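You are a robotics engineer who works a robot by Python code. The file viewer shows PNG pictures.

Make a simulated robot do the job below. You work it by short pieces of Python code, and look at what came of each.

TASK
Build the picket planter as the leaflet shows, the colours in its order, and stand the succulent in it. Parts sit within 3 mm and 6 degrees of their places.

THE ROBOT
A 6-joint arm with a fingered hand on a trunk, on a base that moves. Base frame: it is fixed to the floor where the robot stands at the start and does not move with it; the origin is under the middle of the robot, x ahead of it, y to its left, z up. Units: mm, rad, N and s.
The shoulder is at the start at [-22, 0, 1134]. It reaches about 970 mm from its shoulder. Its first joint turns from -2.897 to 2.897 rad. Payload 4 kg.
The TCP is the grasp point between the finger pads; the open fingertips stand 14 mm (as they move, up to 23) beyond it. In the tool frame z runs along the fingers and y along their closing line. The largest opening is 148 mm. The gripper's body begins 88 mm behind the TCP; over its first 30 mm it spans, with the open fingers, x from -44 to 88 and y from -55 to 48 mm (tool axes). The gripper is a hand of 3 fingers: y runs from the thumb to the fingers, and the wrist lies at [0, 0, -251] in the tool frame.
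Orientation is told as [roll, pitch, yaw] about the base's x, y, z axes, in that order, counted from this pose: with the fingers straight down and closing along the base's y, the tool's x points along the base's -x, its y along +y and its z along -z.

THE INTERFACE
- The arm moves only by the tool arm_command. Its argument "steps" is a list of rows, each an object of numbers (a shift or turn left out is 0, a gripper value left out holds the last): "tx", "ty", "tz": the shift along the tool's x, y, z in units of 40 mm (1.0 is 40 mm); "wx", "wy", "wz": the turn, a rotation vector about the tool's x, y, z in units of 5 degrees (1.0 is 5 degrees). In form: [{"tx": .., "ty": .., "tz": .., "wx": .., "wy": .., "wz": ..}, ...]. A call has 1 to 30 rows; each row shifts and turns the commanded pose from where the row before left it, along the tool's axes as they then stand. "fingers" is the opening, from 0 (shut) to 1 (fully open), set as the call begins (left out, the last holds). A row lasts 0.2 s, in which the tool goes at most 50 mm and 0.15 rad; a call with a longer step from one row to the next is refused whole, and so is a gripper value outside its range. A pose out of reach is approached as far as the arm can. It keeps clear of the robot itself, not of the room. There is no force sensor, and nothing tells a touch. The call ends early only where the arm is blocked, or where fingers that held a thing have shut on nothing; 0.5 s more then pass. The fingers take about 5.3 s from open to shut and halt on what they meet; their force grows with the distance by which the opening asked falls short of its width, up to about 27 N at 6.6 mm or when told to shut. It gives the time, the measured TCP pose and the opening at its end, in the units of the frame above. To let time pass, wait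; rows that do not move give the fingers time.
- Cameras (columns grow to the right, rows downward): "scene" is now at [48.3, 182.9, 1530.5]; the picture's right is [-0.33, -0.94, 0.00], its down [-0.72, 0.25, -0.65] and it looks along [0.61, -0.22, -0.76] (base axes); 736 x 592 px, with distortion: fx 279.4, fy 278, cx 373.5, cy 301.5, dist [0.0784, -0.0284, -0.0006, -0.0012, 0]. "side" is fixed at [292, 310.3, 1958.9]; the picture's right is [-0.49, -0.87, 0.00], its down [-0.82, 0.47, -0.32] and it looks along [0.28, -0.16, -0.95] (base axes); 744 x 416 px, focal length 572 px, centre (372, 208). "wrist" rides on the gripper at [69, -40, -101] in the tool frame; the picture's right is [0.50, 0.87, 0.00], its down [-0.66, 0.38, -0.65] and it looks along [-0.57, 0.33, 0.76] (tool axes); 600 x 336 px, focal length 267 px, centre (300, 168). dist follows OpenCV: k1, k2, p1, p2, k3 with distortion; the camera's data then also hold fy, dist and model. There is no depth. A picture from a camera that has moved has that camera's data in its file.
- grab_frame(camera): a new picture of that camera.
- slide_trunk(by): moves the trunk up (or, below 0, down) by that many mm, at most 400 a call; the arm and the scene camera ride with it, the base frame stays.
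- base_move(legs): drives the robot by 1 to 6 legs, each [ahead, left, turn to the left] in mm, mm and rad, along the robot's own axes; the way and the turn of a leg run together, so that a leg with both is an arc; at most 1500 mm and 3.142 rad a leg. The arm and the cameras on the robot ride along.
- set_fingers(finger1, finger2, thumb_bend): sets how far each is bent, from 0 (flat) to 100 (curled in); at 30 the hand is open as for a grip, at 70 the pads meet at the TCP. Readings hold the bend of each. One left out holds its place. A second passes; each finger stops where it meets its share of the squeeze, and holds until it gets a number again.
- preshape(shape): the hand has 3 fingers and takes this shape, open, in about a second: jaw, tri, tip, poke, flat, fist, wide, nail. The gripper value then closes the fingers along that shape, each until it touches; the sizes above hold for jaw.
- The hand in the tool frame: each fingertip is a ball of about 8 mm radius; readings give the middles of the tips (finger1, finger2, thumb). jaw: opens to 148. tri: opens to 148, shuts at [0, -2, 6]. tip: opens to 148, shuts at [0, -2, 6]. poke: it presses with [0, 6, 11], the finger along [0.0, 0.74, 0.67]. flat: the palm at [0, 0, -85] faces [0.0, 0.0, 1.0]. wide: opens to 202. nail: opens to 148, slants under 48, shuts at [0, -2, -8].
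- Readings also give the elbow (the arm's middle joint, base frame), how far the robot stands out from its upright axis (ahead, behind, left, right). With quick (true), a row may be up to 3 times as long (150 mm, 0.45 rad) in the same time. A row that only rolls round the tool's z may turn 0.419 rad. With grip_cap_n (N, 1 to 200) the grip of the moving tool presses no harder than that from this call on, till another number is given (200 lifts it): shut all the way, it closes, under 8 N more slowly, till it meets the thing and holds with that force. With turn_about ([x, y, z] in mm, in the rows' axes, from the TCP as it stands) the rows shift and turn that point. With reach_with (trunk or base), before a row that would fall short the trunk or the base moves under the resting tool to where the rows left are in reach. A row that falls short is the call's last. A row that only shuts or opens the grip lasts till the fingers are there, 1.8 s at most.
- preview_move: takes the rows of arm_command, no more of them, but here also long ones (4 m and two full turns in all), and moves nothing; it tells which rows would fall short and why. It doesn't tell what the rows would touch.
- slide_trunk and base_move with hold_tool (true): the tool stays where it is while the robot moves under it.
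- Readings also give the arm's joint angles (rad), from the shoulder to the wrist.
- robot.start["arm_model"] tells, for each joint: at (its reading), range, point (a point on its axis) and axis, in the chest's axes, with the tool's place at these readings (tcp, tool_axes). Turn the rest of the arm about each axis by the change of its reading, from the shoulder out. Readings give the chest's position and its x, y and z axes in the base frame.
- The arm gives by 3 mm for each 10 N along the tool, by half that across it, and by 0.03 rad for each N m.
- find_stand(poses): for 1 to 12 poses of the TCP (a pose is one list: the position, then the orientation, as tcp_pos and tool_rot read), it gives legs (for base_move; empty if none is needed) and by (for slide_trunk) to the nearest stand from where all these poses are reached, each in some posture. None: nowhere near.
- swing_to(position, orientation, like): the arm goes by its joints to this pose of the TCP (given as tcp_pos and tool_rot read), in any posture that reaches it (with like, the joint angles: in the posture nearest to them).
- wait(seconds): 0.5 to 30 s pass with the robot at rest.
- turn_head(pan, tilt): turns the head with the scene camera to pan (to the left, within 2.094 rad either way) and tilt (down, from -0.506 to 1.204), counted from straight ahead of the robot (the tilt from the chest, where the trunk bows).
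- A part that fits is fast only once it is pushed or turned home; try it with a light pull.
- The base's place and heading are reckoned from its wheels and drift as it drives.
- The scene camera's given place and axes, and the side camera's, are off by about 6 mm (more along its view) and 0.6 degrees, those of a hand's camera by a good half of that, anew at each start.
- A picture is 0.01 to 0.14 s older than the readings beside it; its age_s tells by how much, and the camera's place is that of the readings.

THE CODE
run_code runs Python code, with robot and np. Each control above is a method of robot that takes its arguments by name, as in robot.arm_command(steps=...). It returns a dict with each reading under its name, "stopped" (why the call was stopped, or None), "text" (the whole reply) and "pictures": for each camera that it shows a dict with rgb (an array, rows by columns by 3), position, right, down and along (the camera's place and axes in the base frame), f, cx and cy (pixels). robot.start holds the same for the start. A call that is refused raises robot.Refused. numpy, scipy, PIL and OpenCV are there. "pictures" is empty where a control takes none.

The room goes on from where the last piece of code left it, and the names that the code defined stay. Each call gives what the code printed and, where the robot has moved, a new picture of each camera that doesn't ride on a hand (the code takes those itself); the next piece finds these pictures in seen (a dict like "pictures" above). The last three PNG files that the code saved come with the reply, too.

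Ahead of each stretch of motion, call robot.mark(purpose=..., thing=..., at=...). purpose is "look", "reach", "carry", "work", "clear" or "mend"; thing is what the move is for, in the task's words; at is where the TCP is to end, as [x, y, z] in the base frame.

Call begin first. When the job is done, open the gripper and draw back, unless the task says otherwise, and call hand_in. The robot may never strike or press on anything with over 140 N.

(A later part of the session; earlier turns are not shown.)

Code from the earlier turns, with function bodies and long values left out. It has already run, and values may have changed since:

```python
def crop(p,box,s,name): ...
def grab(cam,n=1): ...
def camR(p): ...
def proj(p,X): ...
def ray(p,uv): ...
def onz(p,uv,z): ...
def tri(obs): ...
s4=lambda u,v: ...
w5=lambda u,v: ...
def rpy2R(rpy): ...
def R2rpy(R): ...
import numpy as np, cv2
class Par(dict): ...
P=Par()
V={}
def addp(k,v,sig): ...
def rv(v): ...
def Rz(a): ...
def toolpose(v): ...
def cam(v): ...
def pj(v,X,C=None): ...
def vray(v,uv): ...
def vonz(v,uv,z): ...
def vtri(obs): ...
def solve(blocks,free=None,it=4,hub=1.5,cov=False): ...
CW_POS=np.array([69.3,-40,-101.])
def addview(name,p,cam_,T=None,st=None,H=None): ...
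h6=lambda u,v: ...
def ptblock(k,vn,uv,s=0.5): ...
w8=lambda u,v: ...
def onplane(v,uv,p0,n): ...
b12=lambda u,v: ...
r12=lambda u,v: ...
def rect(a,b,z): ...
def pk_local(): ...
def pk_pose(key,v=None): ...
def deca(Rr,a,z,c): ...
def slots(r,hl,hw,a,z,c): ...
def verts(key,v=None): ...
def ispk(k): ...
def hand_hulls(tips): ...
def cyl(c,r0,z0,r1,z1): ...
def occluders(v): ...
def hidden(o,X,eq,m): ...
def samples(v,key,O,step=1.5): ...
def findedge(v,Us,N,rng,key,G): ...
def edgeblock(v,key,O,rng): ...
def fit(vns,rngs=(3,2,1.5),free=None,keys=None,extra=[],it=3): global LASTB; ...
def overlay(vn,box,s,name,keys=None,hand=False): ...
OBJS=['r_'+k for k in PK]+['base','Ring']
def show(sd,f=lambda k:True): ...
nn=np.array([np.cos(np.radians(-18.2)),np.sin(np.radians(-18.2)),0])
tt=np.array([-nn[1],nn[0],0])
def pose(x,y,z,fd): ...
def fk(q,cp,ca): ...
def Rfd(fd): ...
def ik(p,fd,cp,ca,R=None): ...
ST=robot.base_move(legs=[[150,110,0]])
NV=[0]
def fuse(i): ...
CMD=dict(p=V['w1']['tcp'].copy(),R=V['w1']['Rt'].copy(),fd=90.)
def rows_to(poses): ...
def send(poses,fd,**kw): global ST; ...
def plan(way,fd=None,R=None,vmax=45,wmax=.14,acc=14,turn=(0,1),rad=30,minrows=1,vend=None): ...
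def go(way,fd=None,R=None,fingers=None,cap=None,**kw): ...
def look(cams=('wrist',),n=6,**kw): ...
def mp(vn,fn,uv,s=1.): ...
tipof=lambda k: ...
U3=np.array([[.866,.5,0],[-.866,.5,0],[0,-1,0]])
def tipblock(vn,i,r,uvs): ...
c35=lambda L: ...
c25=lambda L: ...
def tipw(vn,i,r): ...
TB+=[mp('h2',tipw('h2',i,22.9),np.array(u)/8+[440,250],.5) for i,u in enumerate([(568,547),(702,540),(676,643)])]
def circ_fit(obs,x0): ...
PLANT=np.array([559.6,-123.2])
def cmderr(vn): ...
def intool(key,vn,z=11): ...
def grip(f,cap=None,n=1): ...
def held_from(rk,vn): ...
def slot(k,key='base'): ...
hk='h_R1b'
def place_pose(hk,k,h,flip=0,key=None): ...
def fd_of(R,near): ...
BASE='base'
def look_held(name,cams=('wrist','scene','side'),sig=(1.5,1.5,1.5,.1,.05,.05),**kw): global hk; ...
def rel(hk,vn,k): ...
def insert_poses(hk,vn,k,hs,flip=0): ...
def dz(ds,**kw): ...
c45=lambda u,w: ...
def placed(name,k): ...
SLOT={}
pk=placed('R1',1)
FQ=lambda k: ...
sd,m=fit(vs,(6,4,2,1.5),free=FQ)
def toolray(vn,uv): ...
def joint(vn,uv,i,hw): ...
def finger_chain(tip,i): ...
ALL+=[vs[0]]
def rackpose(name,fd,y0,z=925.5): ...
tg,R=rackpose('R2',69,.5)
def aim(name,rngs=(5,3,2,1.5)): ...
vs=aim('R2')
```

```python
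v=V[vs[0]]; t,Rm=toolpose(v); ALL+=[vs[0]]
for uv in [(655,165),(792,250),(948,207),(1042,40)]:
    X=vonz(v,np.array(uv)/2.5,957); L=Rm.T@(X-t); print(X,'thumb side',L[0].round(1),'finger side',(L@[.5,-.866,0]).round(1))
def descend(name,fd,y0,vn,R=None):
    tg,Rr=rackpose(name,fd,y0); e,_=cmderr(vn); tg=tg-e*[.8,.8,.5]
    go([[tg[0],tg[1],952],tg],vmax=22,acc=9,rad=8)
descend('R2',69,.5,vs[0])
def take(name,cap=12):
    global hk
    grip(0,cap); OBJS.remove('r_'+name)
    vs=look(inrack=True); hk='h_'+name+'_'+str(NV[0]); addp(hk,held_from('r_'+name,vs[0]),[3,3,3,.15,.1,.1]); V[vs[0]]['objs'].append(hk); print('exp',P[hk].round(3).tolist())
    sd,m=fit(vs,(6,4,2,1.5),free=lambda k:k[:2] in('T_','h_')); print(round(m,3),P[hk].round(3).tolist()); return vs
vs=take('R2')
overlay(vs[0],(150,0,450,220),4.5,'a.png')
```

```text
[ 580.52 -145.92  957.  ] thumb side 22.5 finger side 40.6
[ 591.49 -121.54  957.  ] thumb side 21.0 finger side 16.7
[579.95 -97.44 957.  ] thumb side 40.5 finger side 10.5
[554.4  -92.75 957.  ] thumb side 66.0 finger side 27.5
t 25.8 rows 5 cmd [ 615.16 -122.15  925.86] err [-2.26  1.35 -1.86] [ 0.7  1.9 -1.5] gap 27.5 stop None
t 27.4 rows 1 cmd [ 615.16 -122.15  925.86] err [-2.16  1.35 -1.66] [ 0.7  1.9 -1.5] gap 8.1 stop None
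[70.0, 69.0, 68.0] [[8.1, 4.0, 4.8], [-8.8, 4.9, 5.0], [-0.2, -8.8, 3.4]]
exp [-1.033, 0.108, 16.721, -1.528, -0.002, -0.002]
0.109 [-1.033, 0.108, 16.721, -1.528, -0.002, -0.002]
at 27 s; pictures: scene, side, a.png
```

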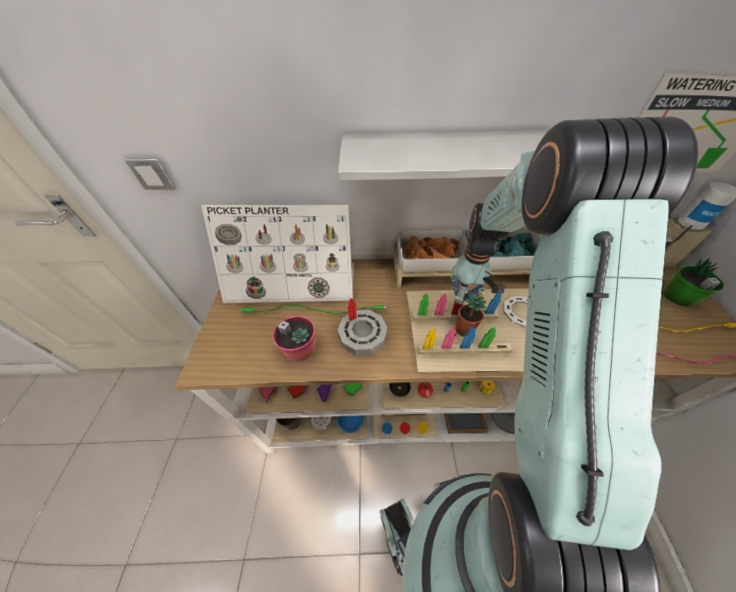

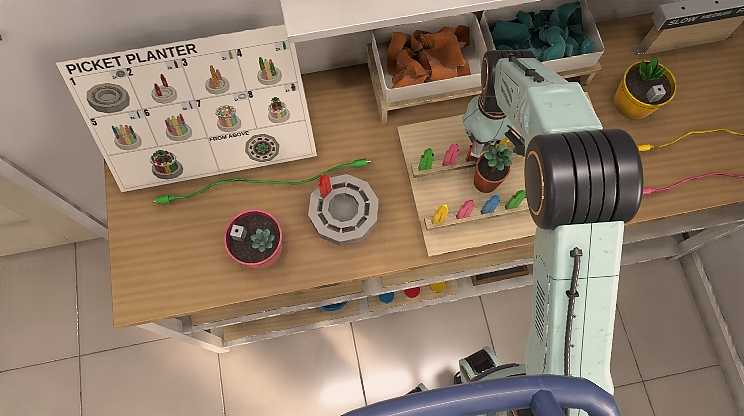

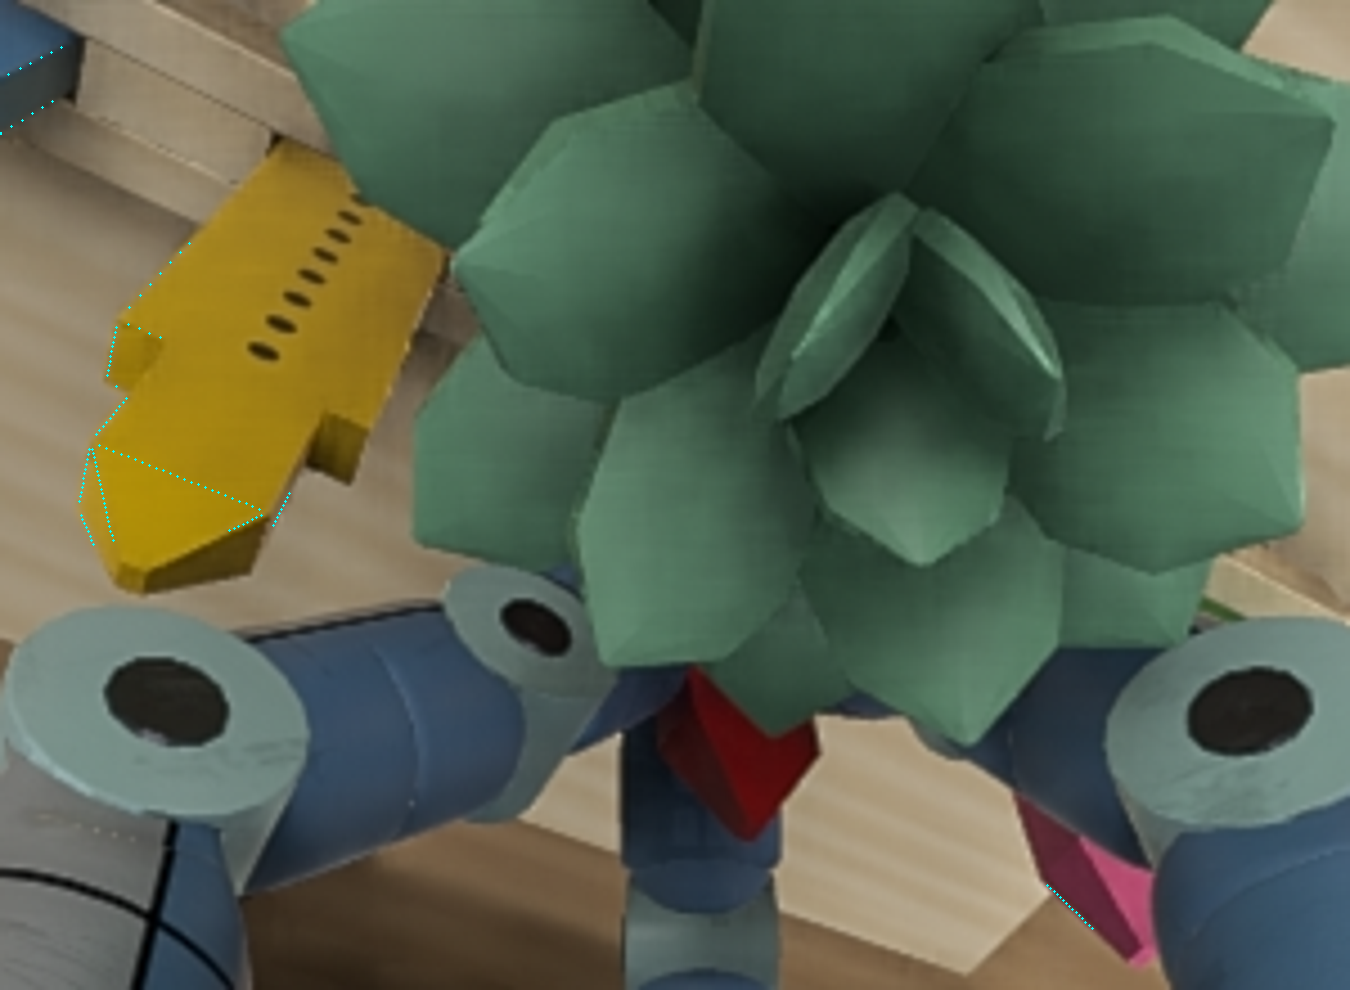

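```python
robot.mark(purpose='carry',thing='second red picket',at=[*slot(6)[0][:2],931])
go([CMD['p']+[0,0,30],CMD['p']+[0,0,125]+5*nn+10*tt],vmax=35,acc=9,rad=8)
vs=look_held('R2',('wrist','scene'),sig=(3,3,3,.2,.15,.15)); print(ST['fingertips'])
sd,m=fit(vs,(10,7,4,2,1.5),free=lambda k:k[:2] in('T_','h_','H_')); print(m,P[hk].round(3).tolist())
overlay(vs[0],(150,0,450,220),4.5,'a.png');overlay(vs[1],(420,220,540,350),8,'b.png')
```

```text
t 29.3 rows 8 cmd [ 623.03 -114.21 1050.86] err [ 0.37  1.61 -0.76] [ 0.7  1.9 -1.5] gap 7.8 stop None
[[8.1, 4.0, 4.8], [-8.8, 4.9, 5.0], [-0.2, -8.8, 3.4]]
0.09389307609636732 [-0.276, 3.883, 14.723, -1.542, 0.007, -0.039]
at 29 s; pictures: scene, side, a.png, b.png
```

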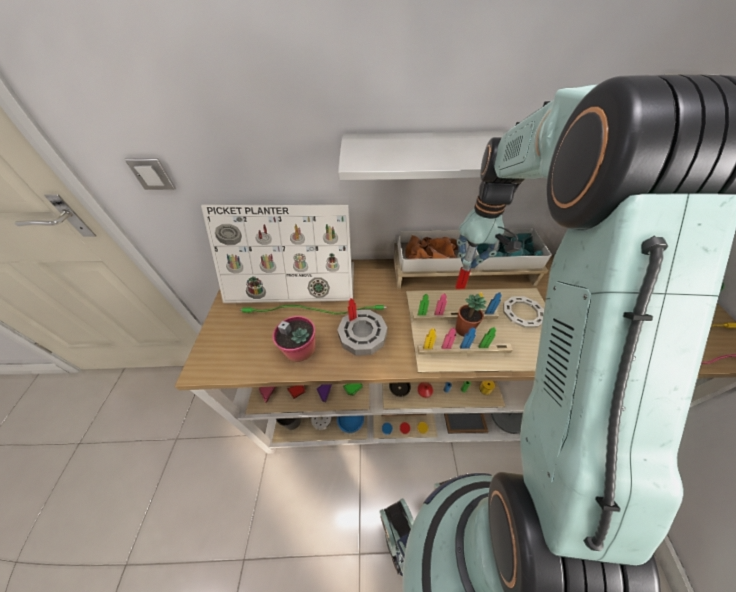

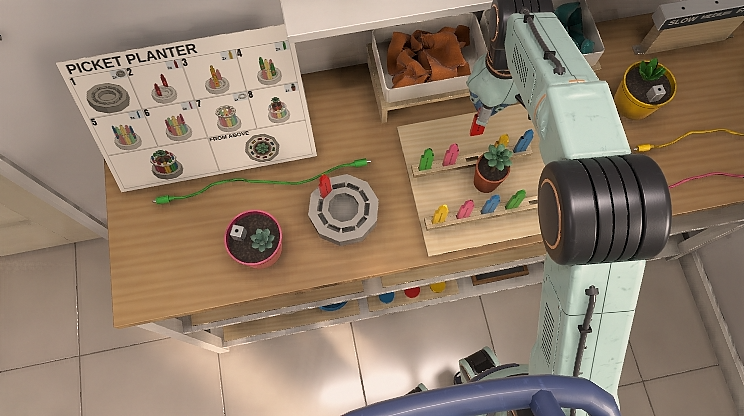

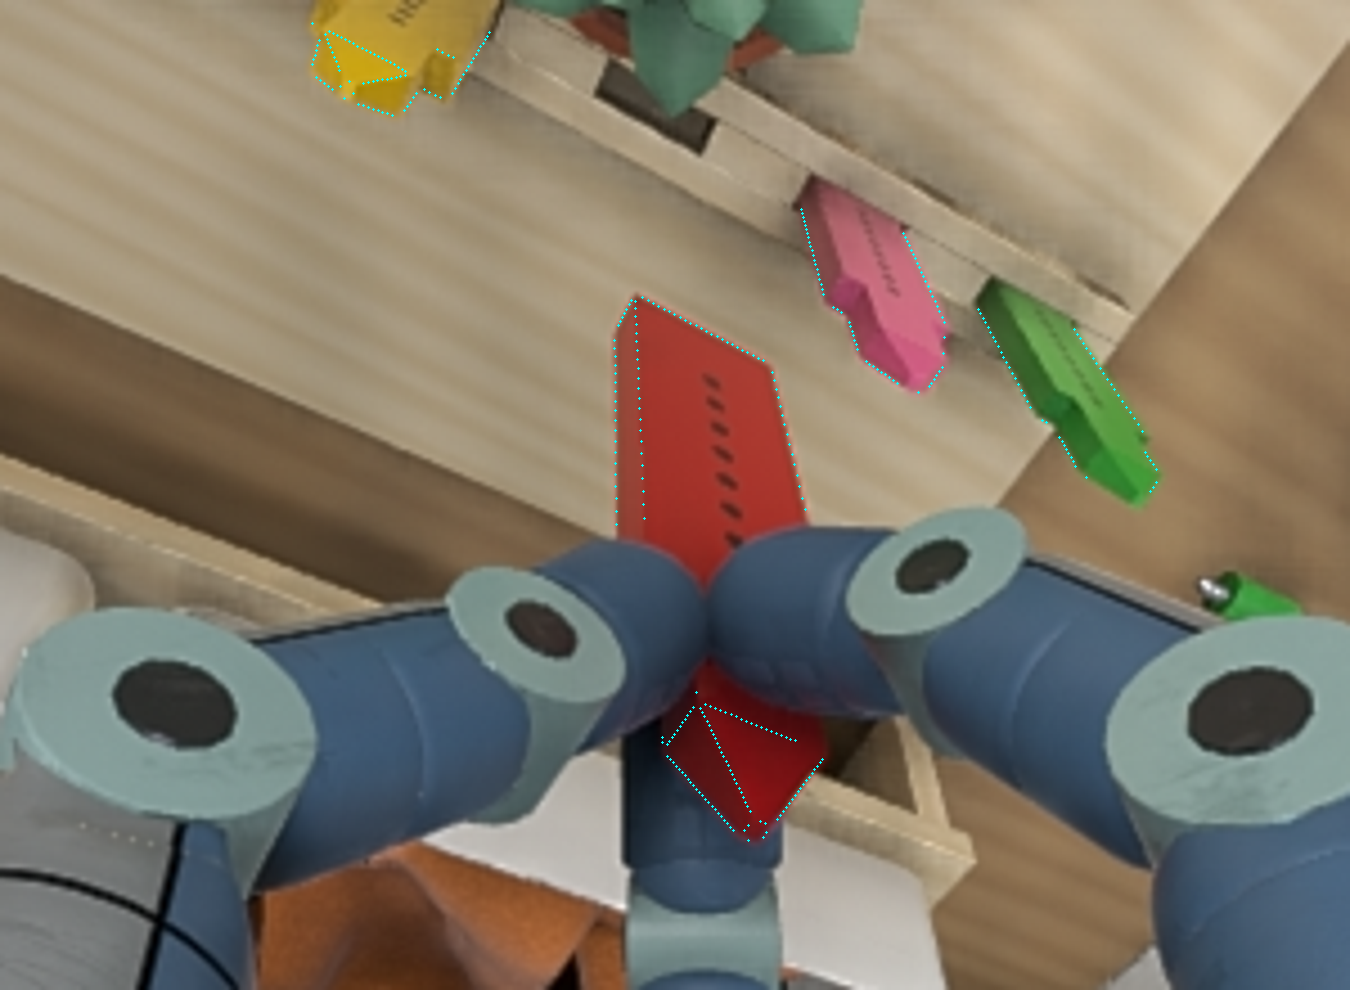

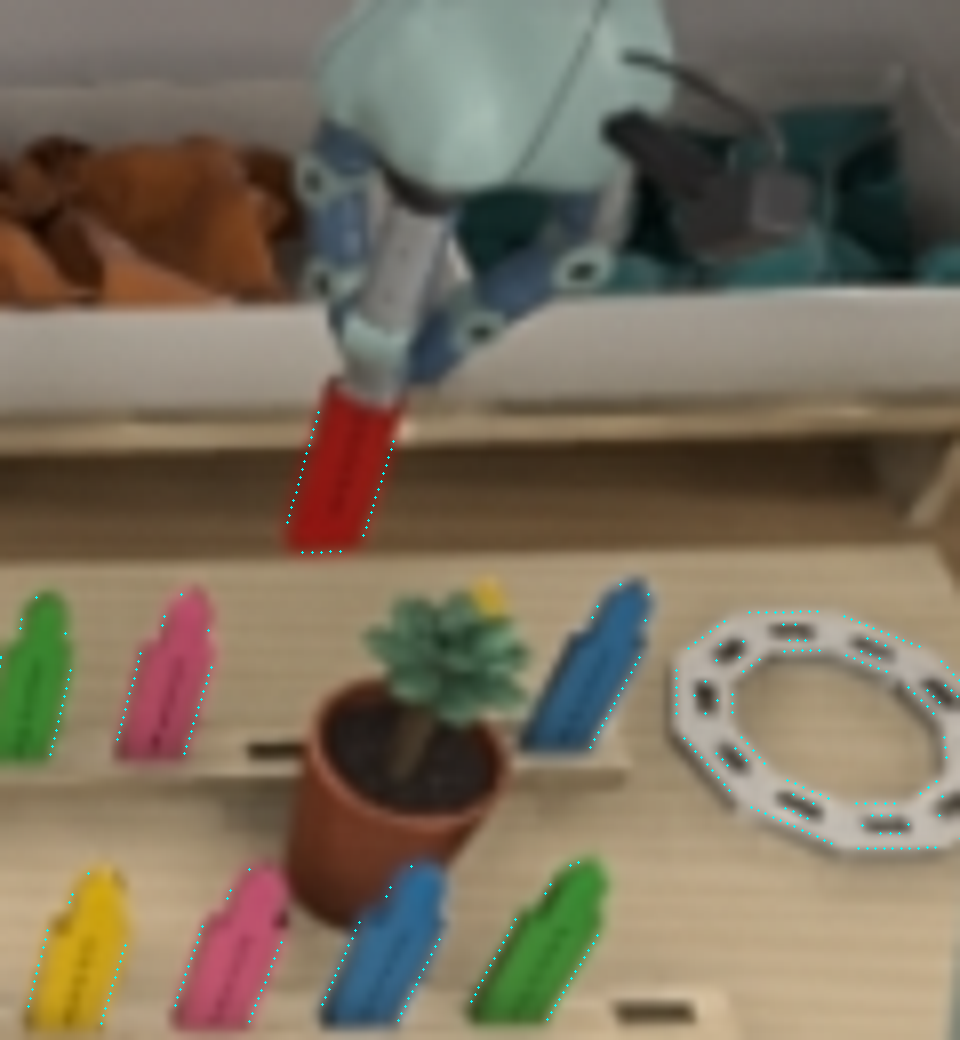

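```python
ALL+=[vs[0]]
FH=lambda k:k[:2] in('T_','h_','H_')
def hover(name,k,flip,near,via,turn=(.1,.85),rad=40):
    p,R=place_pose(hk,k,10,flip); p=p+[.4,0,.5]; fd=fd_of(R,near); print('hover',p,round(fd,1))
    go(via+[[*p[:2],1066],p],fd=fd,R=R,rad=rad,turn=turn)
    return measure(name,k)
def measure(name,k,rngs=(9,6,4,2,1.5)):
    vs=look_held(name,('wrist','scene'),sig=(2,2,1.5,.15,.1,.1))
    sd,m=fit(vs,rngs,free=FH); n=[len(b.tg) for b in LASTB if b.key==hk]
    print('fit',round(m,3),n,P[hk].round(3).tolist(),'rel',rel(hk,vs[0],k),'cmderr',cmderr(vs[0])[0],'T',P['T_'+vs[0][1:]].round(4).tolist())
    overlay(vs[0],(150,0,450,220),4,'a.png'); return vs
p,R=place_pose(hk,6,10,1); fd=fd_of(R,109); print(p,fd)
go([[*p[:2],1051],p],fd=fd,R=R,rad=60,turn=(0,.85))
vs=measure('R2',6); overlay(vs[1],(320,270,420,360),10,'b.png')
```

```text
[606.87 150.65 959.93] 107.79349697192032
t 31.9 rows 11 cmd [606.87 150.65 959.93] err [ 0.83  0.45 -1.43] [ 0.9 -0.7  0.1] gap 7.7 stop None
fit 0.137 [124, 11] [0.588, 3.762, 13.355, -1.521, 0.014, -0.041] rel (array([-0.47,  0.05, 10.5 ]), array([-0.48,  0.17,  1.33])) cmderr [ 0.14 -0.03 -0.87] T [-0.425, -0.5069, 0.2477, -0.0011, -0.001, 0.0016]
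at 32 s; pictures: scene, side, a.png, b.png
```

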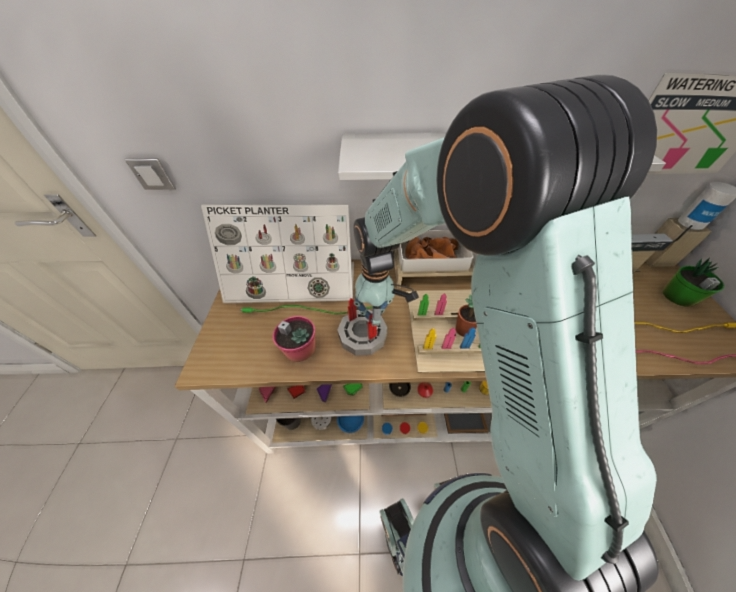

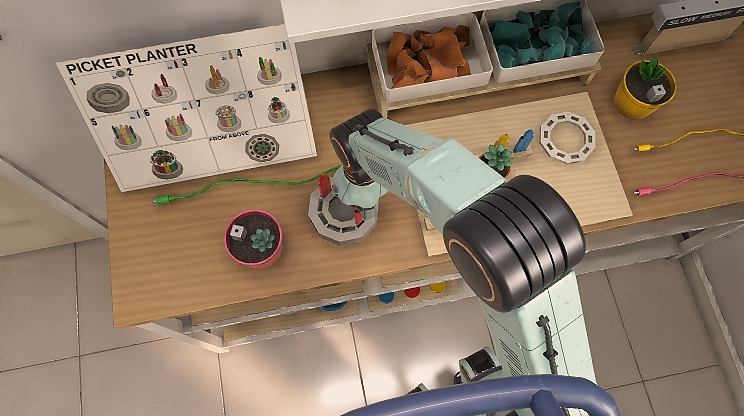

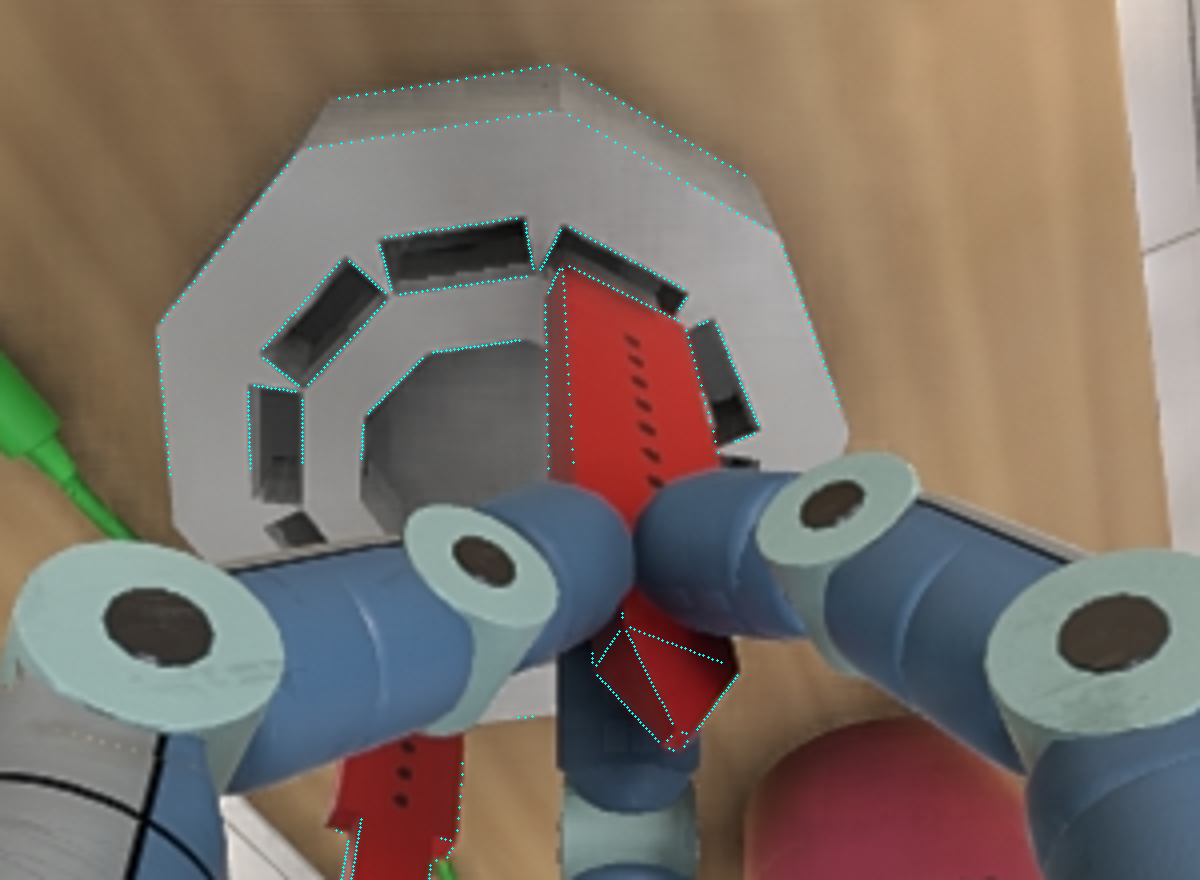

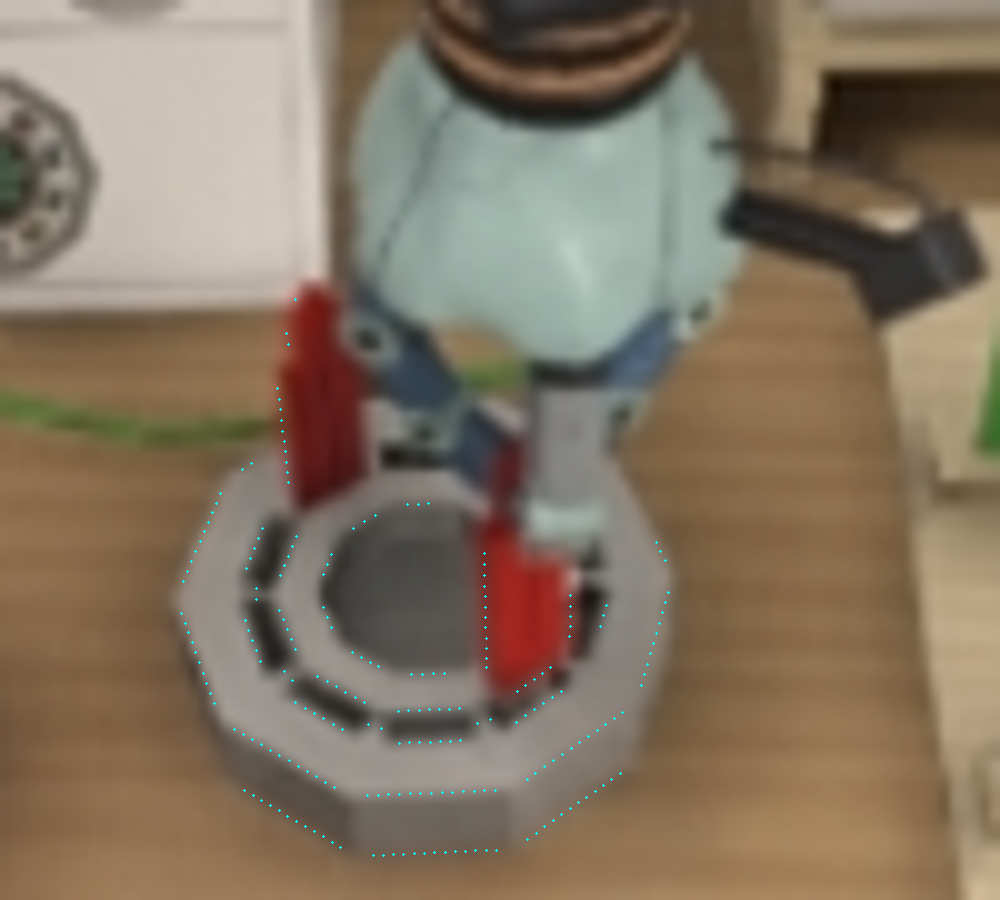

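```python
ALL+=vs
sd,m=fit(ALL,(2,1.5),extra=TB,it=2); print(m); show(sd,lambda k:k in('c_wrist','zb','zs_rack','base','Df','Rs',hk)); print(rel(hk,vs[0],6))
def insert(name,k,flip,vn):
    ps,fd=insert_poses(hk,vn,k,[6,3,1,-1,-4,-9,-14,-18,-20.5],flip)
    robot.mark(purpose='work',thing=NAME[name[0]]+' picket',at=list(ps[-1][0])); send(ps,fd)
    return measure(name,k,(5,3,2,1.5))
NAME=dict(R='red',Y='yellow',G='green',B='blue',P='pink')
vs=insert('R2',6,1,vs[0])
```

```text
0.09244889992621211
Df [80.248, 3.0, 1.0, 1.0] +- [0.851, 0.0, 0.0, 0.0]
Rs [48.01] +- [0.044]
base [650.788, 171.054, -0.289] +- [0.278, 0.248, 0.001]
c_wrist [-6.202, -0.47, 4.149, -0.005, -0.004, -0.0, -0.0] +- [0.205, 0.184, 0.39, 0.001, 0.001, 0.001, 0.001]
h_R2_15 [0.383, 3.891, 13.912, -1.523, 0.008, -0.044] +- [0.323, 0.254, 0.569, 0.007, 0.004, 0.003]
zb [854.529] +- [0.43]
zs_rack [908.404] +- [0.423]
(array([-0.42,  0.08, 10.48]), array([-0.08,  0.26,  1.14]))
t 34.0 rows 9 cmd [607.04 150.74 928.74] err [ 0.76 -0.44  1.86] [-4.4 -3.3  0.5] gap 8.3 stop None
fit 0.117 [96] [0.863, 3.721, 13.531, -1.552, -0.022, -0.055] rel (array([ -1.76,   2.37, -17.15]), array([ 1.61,  0.92, -1.44])) cmderr [0.68 0.06 2.22] T [-0.2506, 0.4082, 0.1386, 0.0004, -0.0005, 0.002]
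at 34 s; pictures: scene, side, a.png
```

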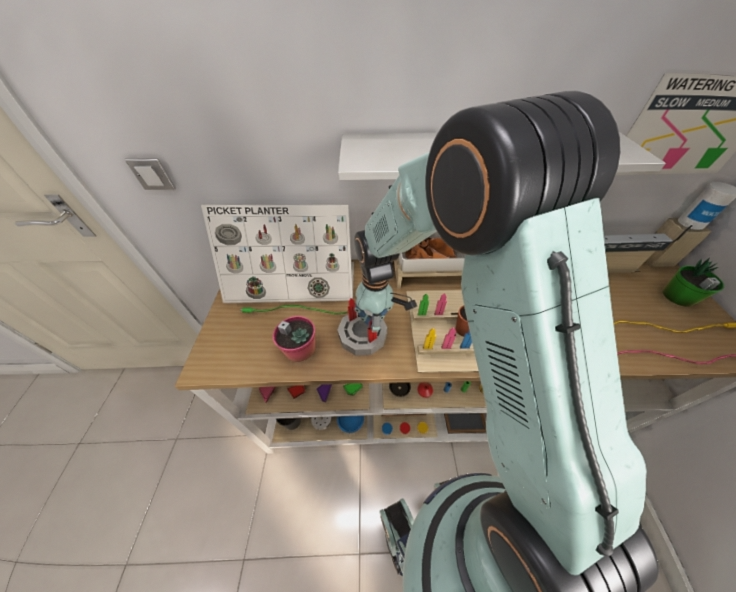

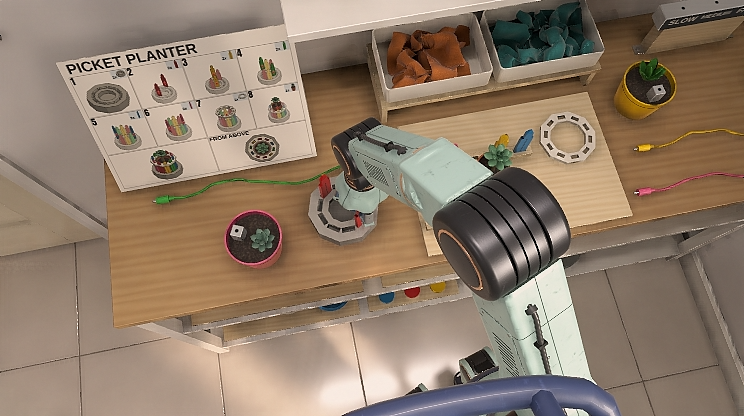

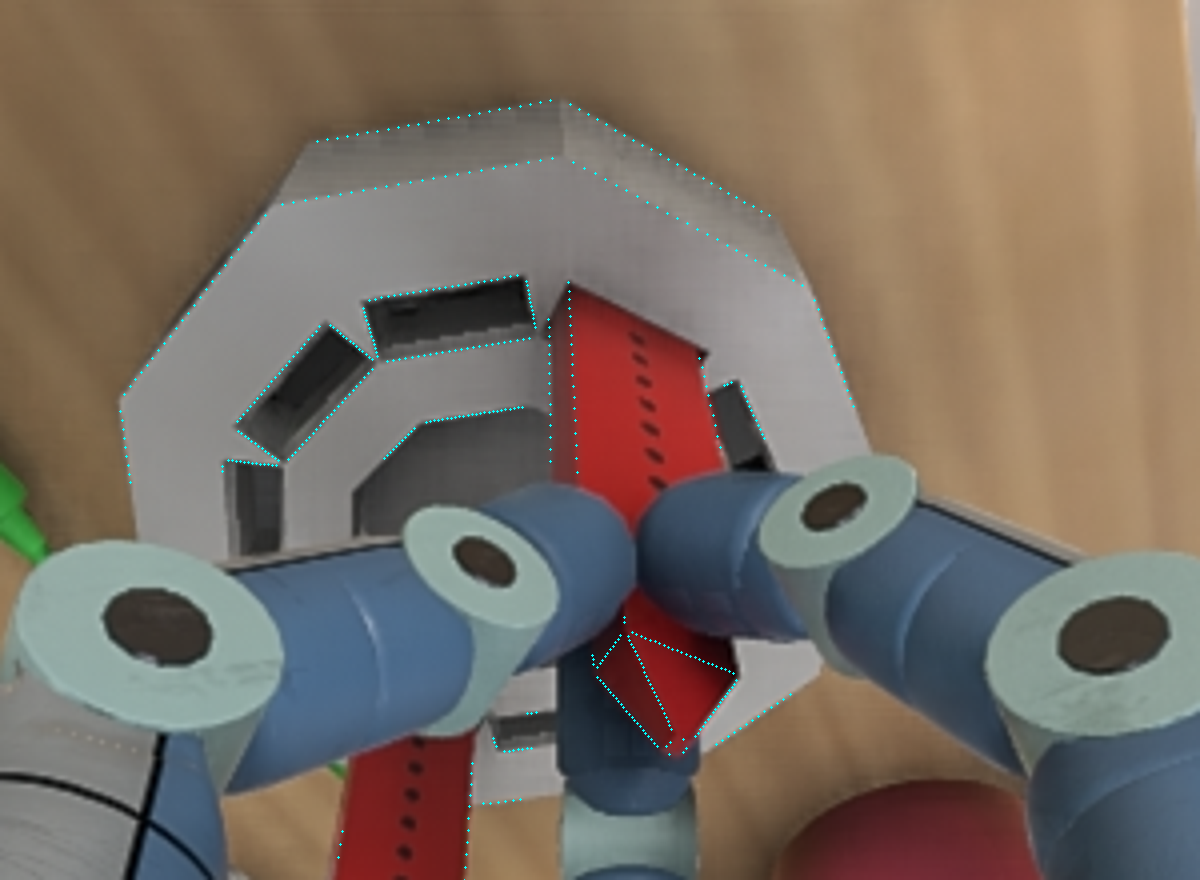

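```python
def seatblock(key):
    def b():
        p,Q=pk_pose(key); c,th=slot(SLOT[key],BASE); return (p+Q@[0,0,-72]-c)[:2]/.4
    b.plain=1; return b
def release(name,k,f=.18):
    robot.mark(purpose='clear',thing=NAME[name[0]]+' picket',at=list(CMD['p']+[0,0,50]))
    grip(f); pk=placed(name,k); vs=look(('wrist','scene'))
    sd,m=fit(vs,(5,3,2,1.5),free=lambda k:k[:2] in('T_','H_') or k==pk,extra=[seatblock(pk)]); print('seated',round(m,3),rel(pk,vs[0],k),'T',P['T_'+vs[0][1:]].round(4).tolist())
    overlay(vs[0],(150,0,450,220),3,'c.png'); return vs
def reach(name,fd,y0,ztop=1005,x0=0,turn=(.12,.88)):
    tg,R=rackpose(name,fd,y0)
    robot.mark(purpose='reach',thing=NAME[name[0]]+' picket',at=list(tg))
    go([[*CMD['p'][:2],ztop],[*tg[:2],ztop],[*tg[:2],966]],fd=fd,R=R,turn=turn,rad=30)
    vs=aim(name); overlay(vs[0],(0,0,600,336),2,'a.png'); return vs
release('R2',6)
vs=reach('Y1',-18.2,-3.6)
```

```text
t 35.0 rows 1 cmd [607.04 150.74 928.74] err [-0.14 -0.04 -0.84] [-5.  -1.4  0.5] gap 27.4 stop None
[63.0, 63.0, 63.0] [[17.9, 10.9, 5.3], [-18.1, 10.7, 6.4], [0.0, -20.0, 4.7]]
seated 0.108 (array([ -0.04,   0.01, -17.71]), array([-0.28, -0.4 , -0.03])) T [0.6822, 0.2736, 0.3235, 0.0005, -0.0022, 0.0015]
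t 39.6 rows 20 cmd [536.03  13.8  966.  ] err [-0.23  0.2   0.2 ] [-2.9  4.1  5.4] gap 26.7 stop None
fit 0.119 [532.674, 14.826, 0.03, -1.895, -0.001, -0.003] [ 0.09  0.29 -0.82] in tool [-0.2  -3.32 45.76]
at 40 s; pictures: scene, side, c.png, a.png
```

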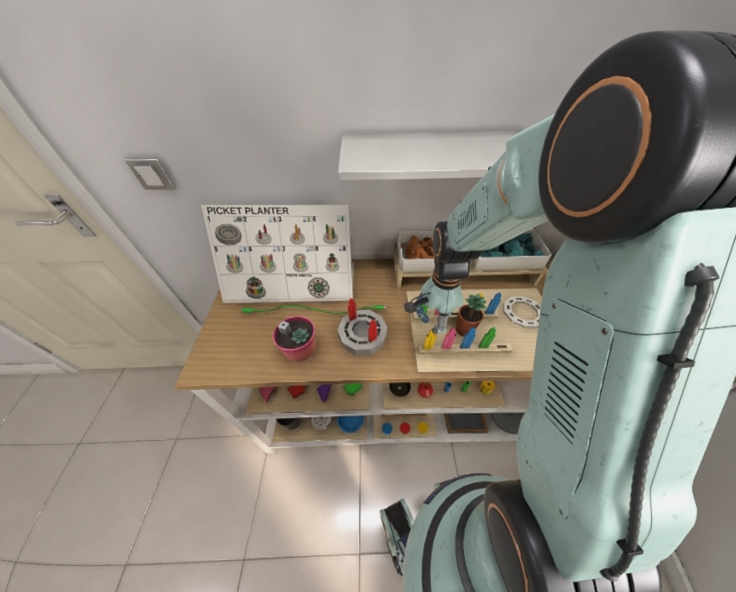

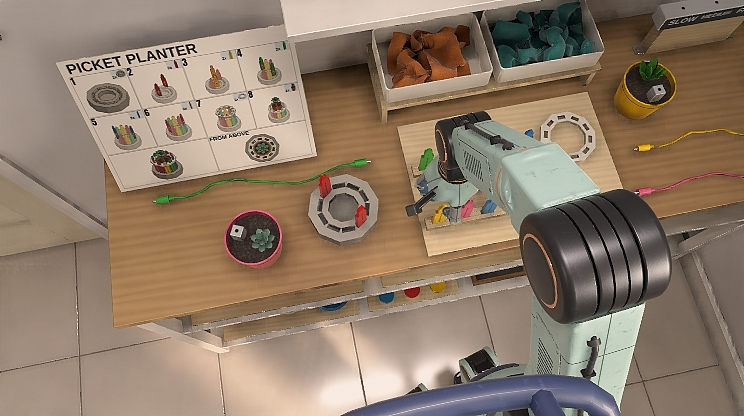

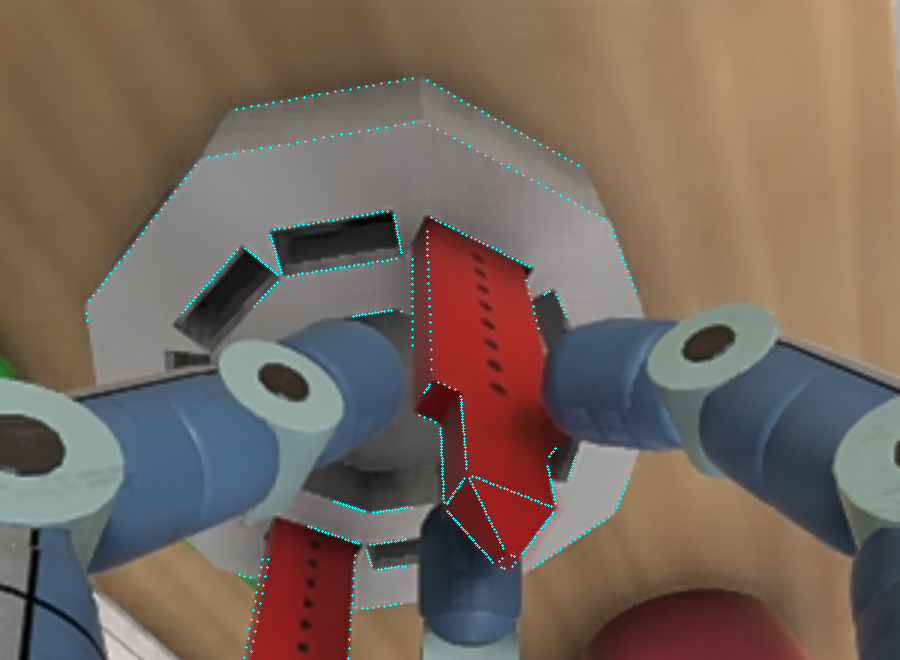

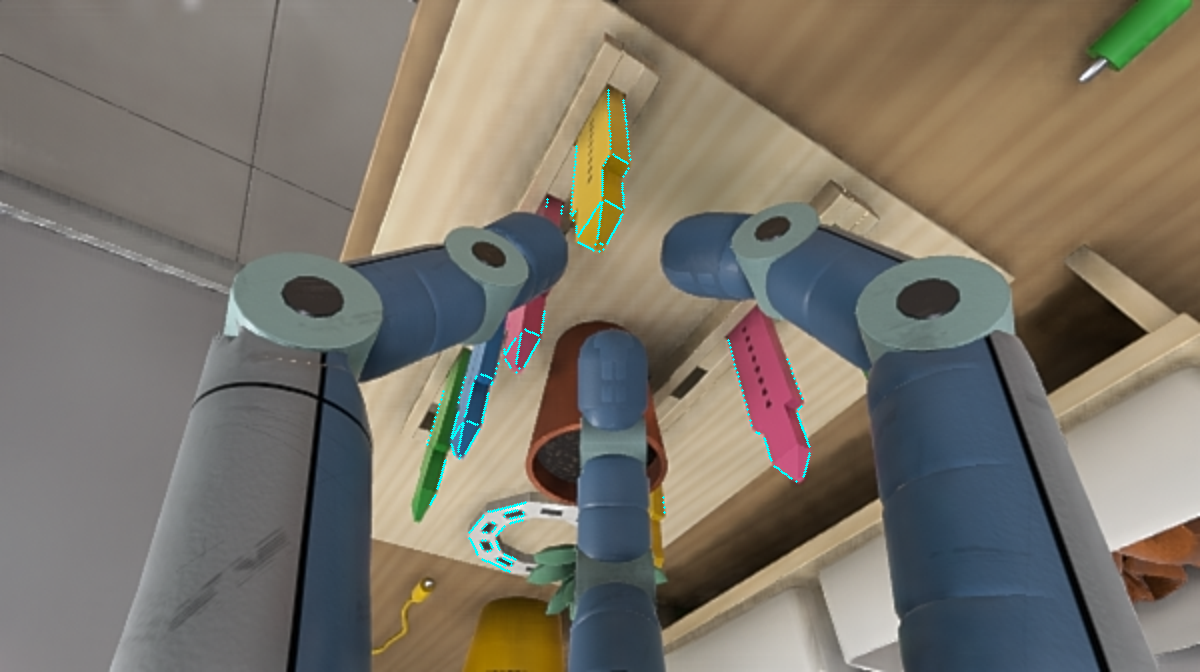

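```python
descend('Y1',-18.2,-3.6,vs[0]); vs=take('Y1'); overlay(vs[0],(150,0,450,220),3,'b.png')
assert 5<ST['finger_gap']<13
def carry(name,k,flip,near,ztop=1062,via=[],turn=(.12,.9)):
    p,R=place_pose(hk,k,74,flip); fd=fd_of(R,near); print('to',p,round(fd,1))
    robot.mark(purpose='carry',thing=NAME[name[0]]+' picket',at=[*p[:2],930.])
    go([[*CMD['p'][:2],ztop]]+via+[[*p[:2],1070],p],fd=fd,R=R,rad=35,turn=turn,acc=11)
    return measure(name,k,(12,8,5,3,1.5))
p,R=place_pose(hk,7,74,0); ps,_=plan([[*CMD['p'][:2],1062],[*p[:2],1070],p],fd=fd_of(R,-125),R=R,rad=35,turn=(.2,.88),acc=11)
vs=carry('Y1',7,0,-125,turn=(.2,.88))
```

```text
t 41.0 rows 5 cmd [536.04  13.49 925.91] err [-0.14  0.91 -1.01] [-2.9  4.1  5.4] gap 26.7 stop None
t 42.3 rows 1 cmd [536.04  13.49 925.91] err [-0.14  0.91 -0.81] [-2.9  4.1  5.4] gap 9.4 stop None
[68.0, 69.0, 68.0] [[11.2, 7.4, 4.5], [-8.5, 5.5, 5.2], [-0.3, -11.4, 6.0]]
exp [0.129, -3.144, 16.812, -0.011, 0.001, 0.0]
0.117 [1.274, -2.245, 14.435, -0.034, -0.007, -0.016]
to [ 621.13  130.53 1023.21] -122.6
t 46.8 rows 20 cmd [ 621.13  130.53 1023.21] err [-0.43  0.47 -1.71] [ 2.2  1.2 -0.7] gap 8.7 stop None
fit 0.14 [105, 13] [-0.459, -3.102, 16.142, -0.825, -0.149, -0.01] rel (array([-7.26, -9.46, 72.26]), array([ -8.26,   3.75, -45.19])) cmderr [ 0.16  0.22 -0.95] T [0.4323, 0.0187, 0.2964, -0.0006, 0.0015, -0.0007]
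at 47 s; pictures: scene, side, b.png, a.png
```

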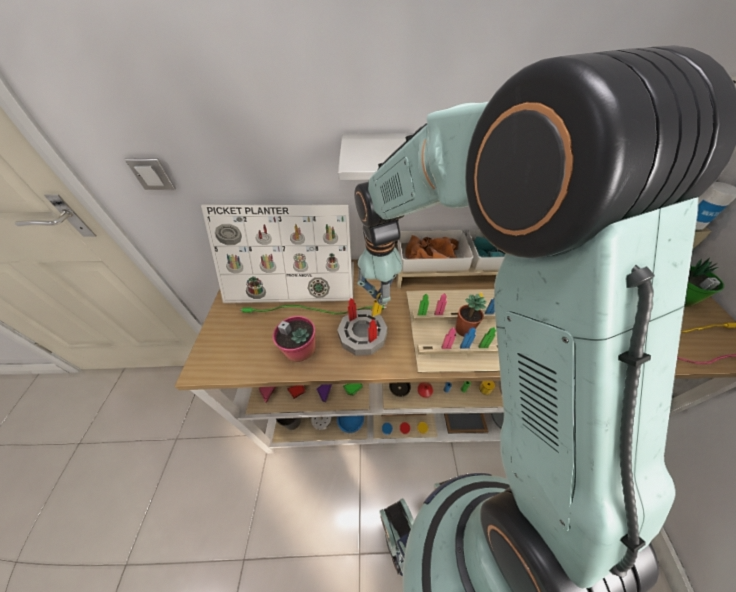

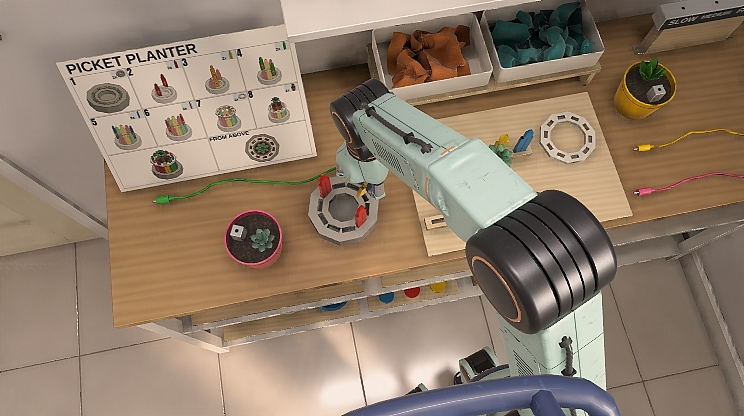

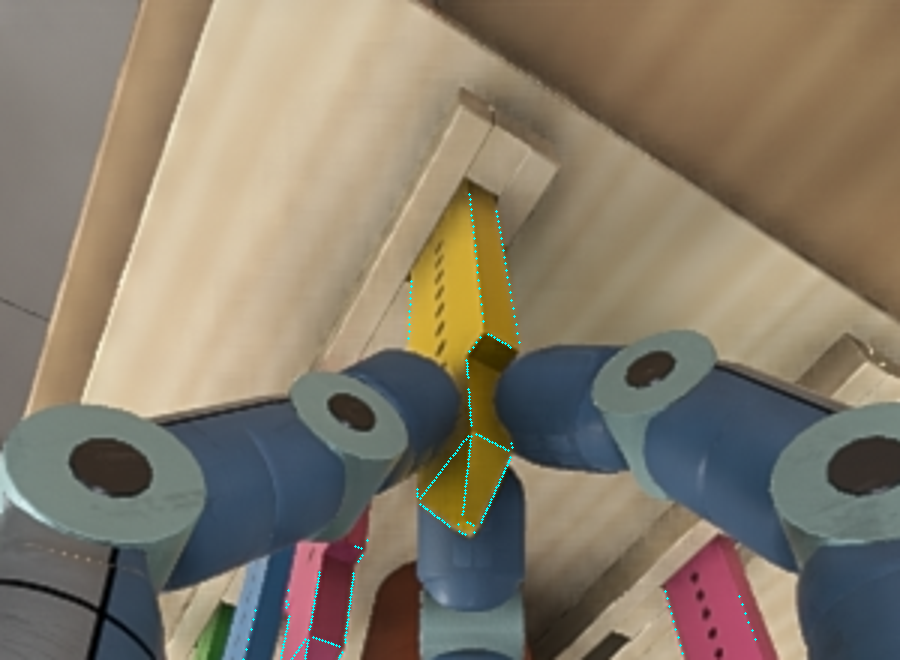

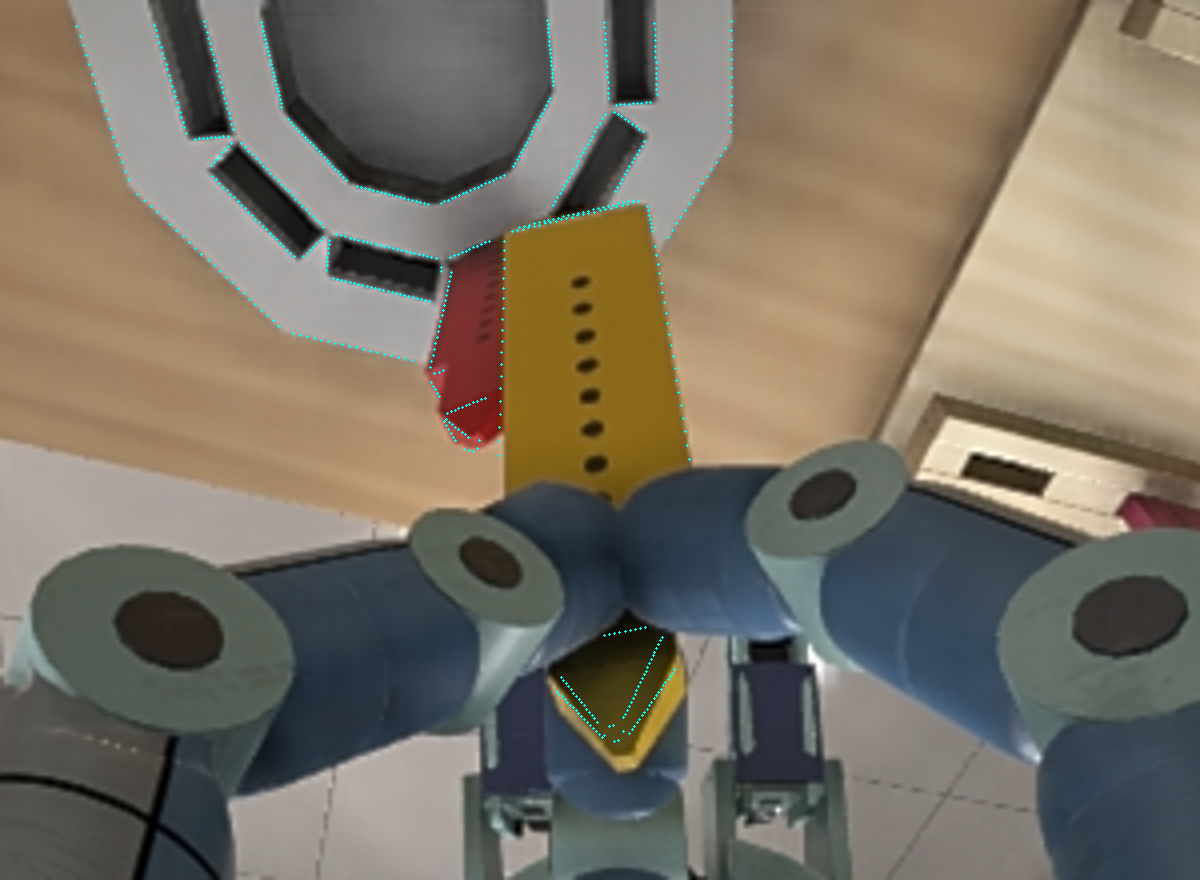

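```python
DOTZ=-(7.2+7.43*np.arange(8))
def dotfit(hk,vn,uvs,idx,side):
    def f(i): 
        def g():
            p,Q=pk_pose(hk,V[vn]); return p+Q@[0,side*3.5,DOTZ[i]]
        return g
    return [mp(vn,f(i),uv,.4) for i,uv in zip(idx,uvs)]
c4=lambda L:[np.array([150+u/4,v/4]) for u,v in L]
print(ST['fingertips'])
addp(hk,[0,0,14,-1.0,0,0],[4,4,3,.3,.2,.2])
ex=dotfit(hk,vs[0],c4([(581,282),(583,308),(585,336),(587,365),(590,396),(592,429),(595,464)]),[7,6,5,4,3,2,1],-1)
solve(ex+[mp(vs[0],lambda:verts(hk,V[vs[0]])[16:20].mean(0),c4([(624,764)])[0],.5)],free=lambda k:k==hk)
sd,m=fit(vs,(5,3,2,1.5),free=FH,extra=ex); print(m,P[hk].round(3).tolist(),sd[hk],rel(hk,vs[0],7),[b().round(1) for b in ex])
overlay(vs[0],(150,0,450,220),4,'b.png')
vs=measure('Y1',7,(3,2,1.5)); overlay(vs[1],(330,270,430,360),10,'c.png')
```

```text
[[8.2, 1.8, 3.2], [-12.8, 5.8, 6.7], [-0.3, -8.2, 4.3]]
0.14232807071898423 [-4.15, 0.195, 17.824, -0.817, -0.206, -0.011] [0.28 0.19 0.43 0.01 0.   0.  ] (array([-6.75, -9.31, 71.37]), array([-11.34,   4.97, -44.65])) [array([-0.8, -2.3]), array([-0.6, -2. ]), array([-0.4, -2.1]), array([-0.1, -1.7]), array([-0.2, -1.5]), array([ 0.3, -1.4]), array([ 0.3, -1.2])]
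fit 0.136 [148, 13] [-2.25, -1.128, 15.204, -0.846, -0.188, -0.019] rel (array([-7.43, -9.93, 73.73]), array([-10.59,   4.26, -46.35])) cmderr [ 0.14  0.23 -0.96] T [0.4132, 0.0252, 0.2869, -0.0007, 0.0014, -0.0007]
at 47 s; pictures: b.png, a.png, c.png
```

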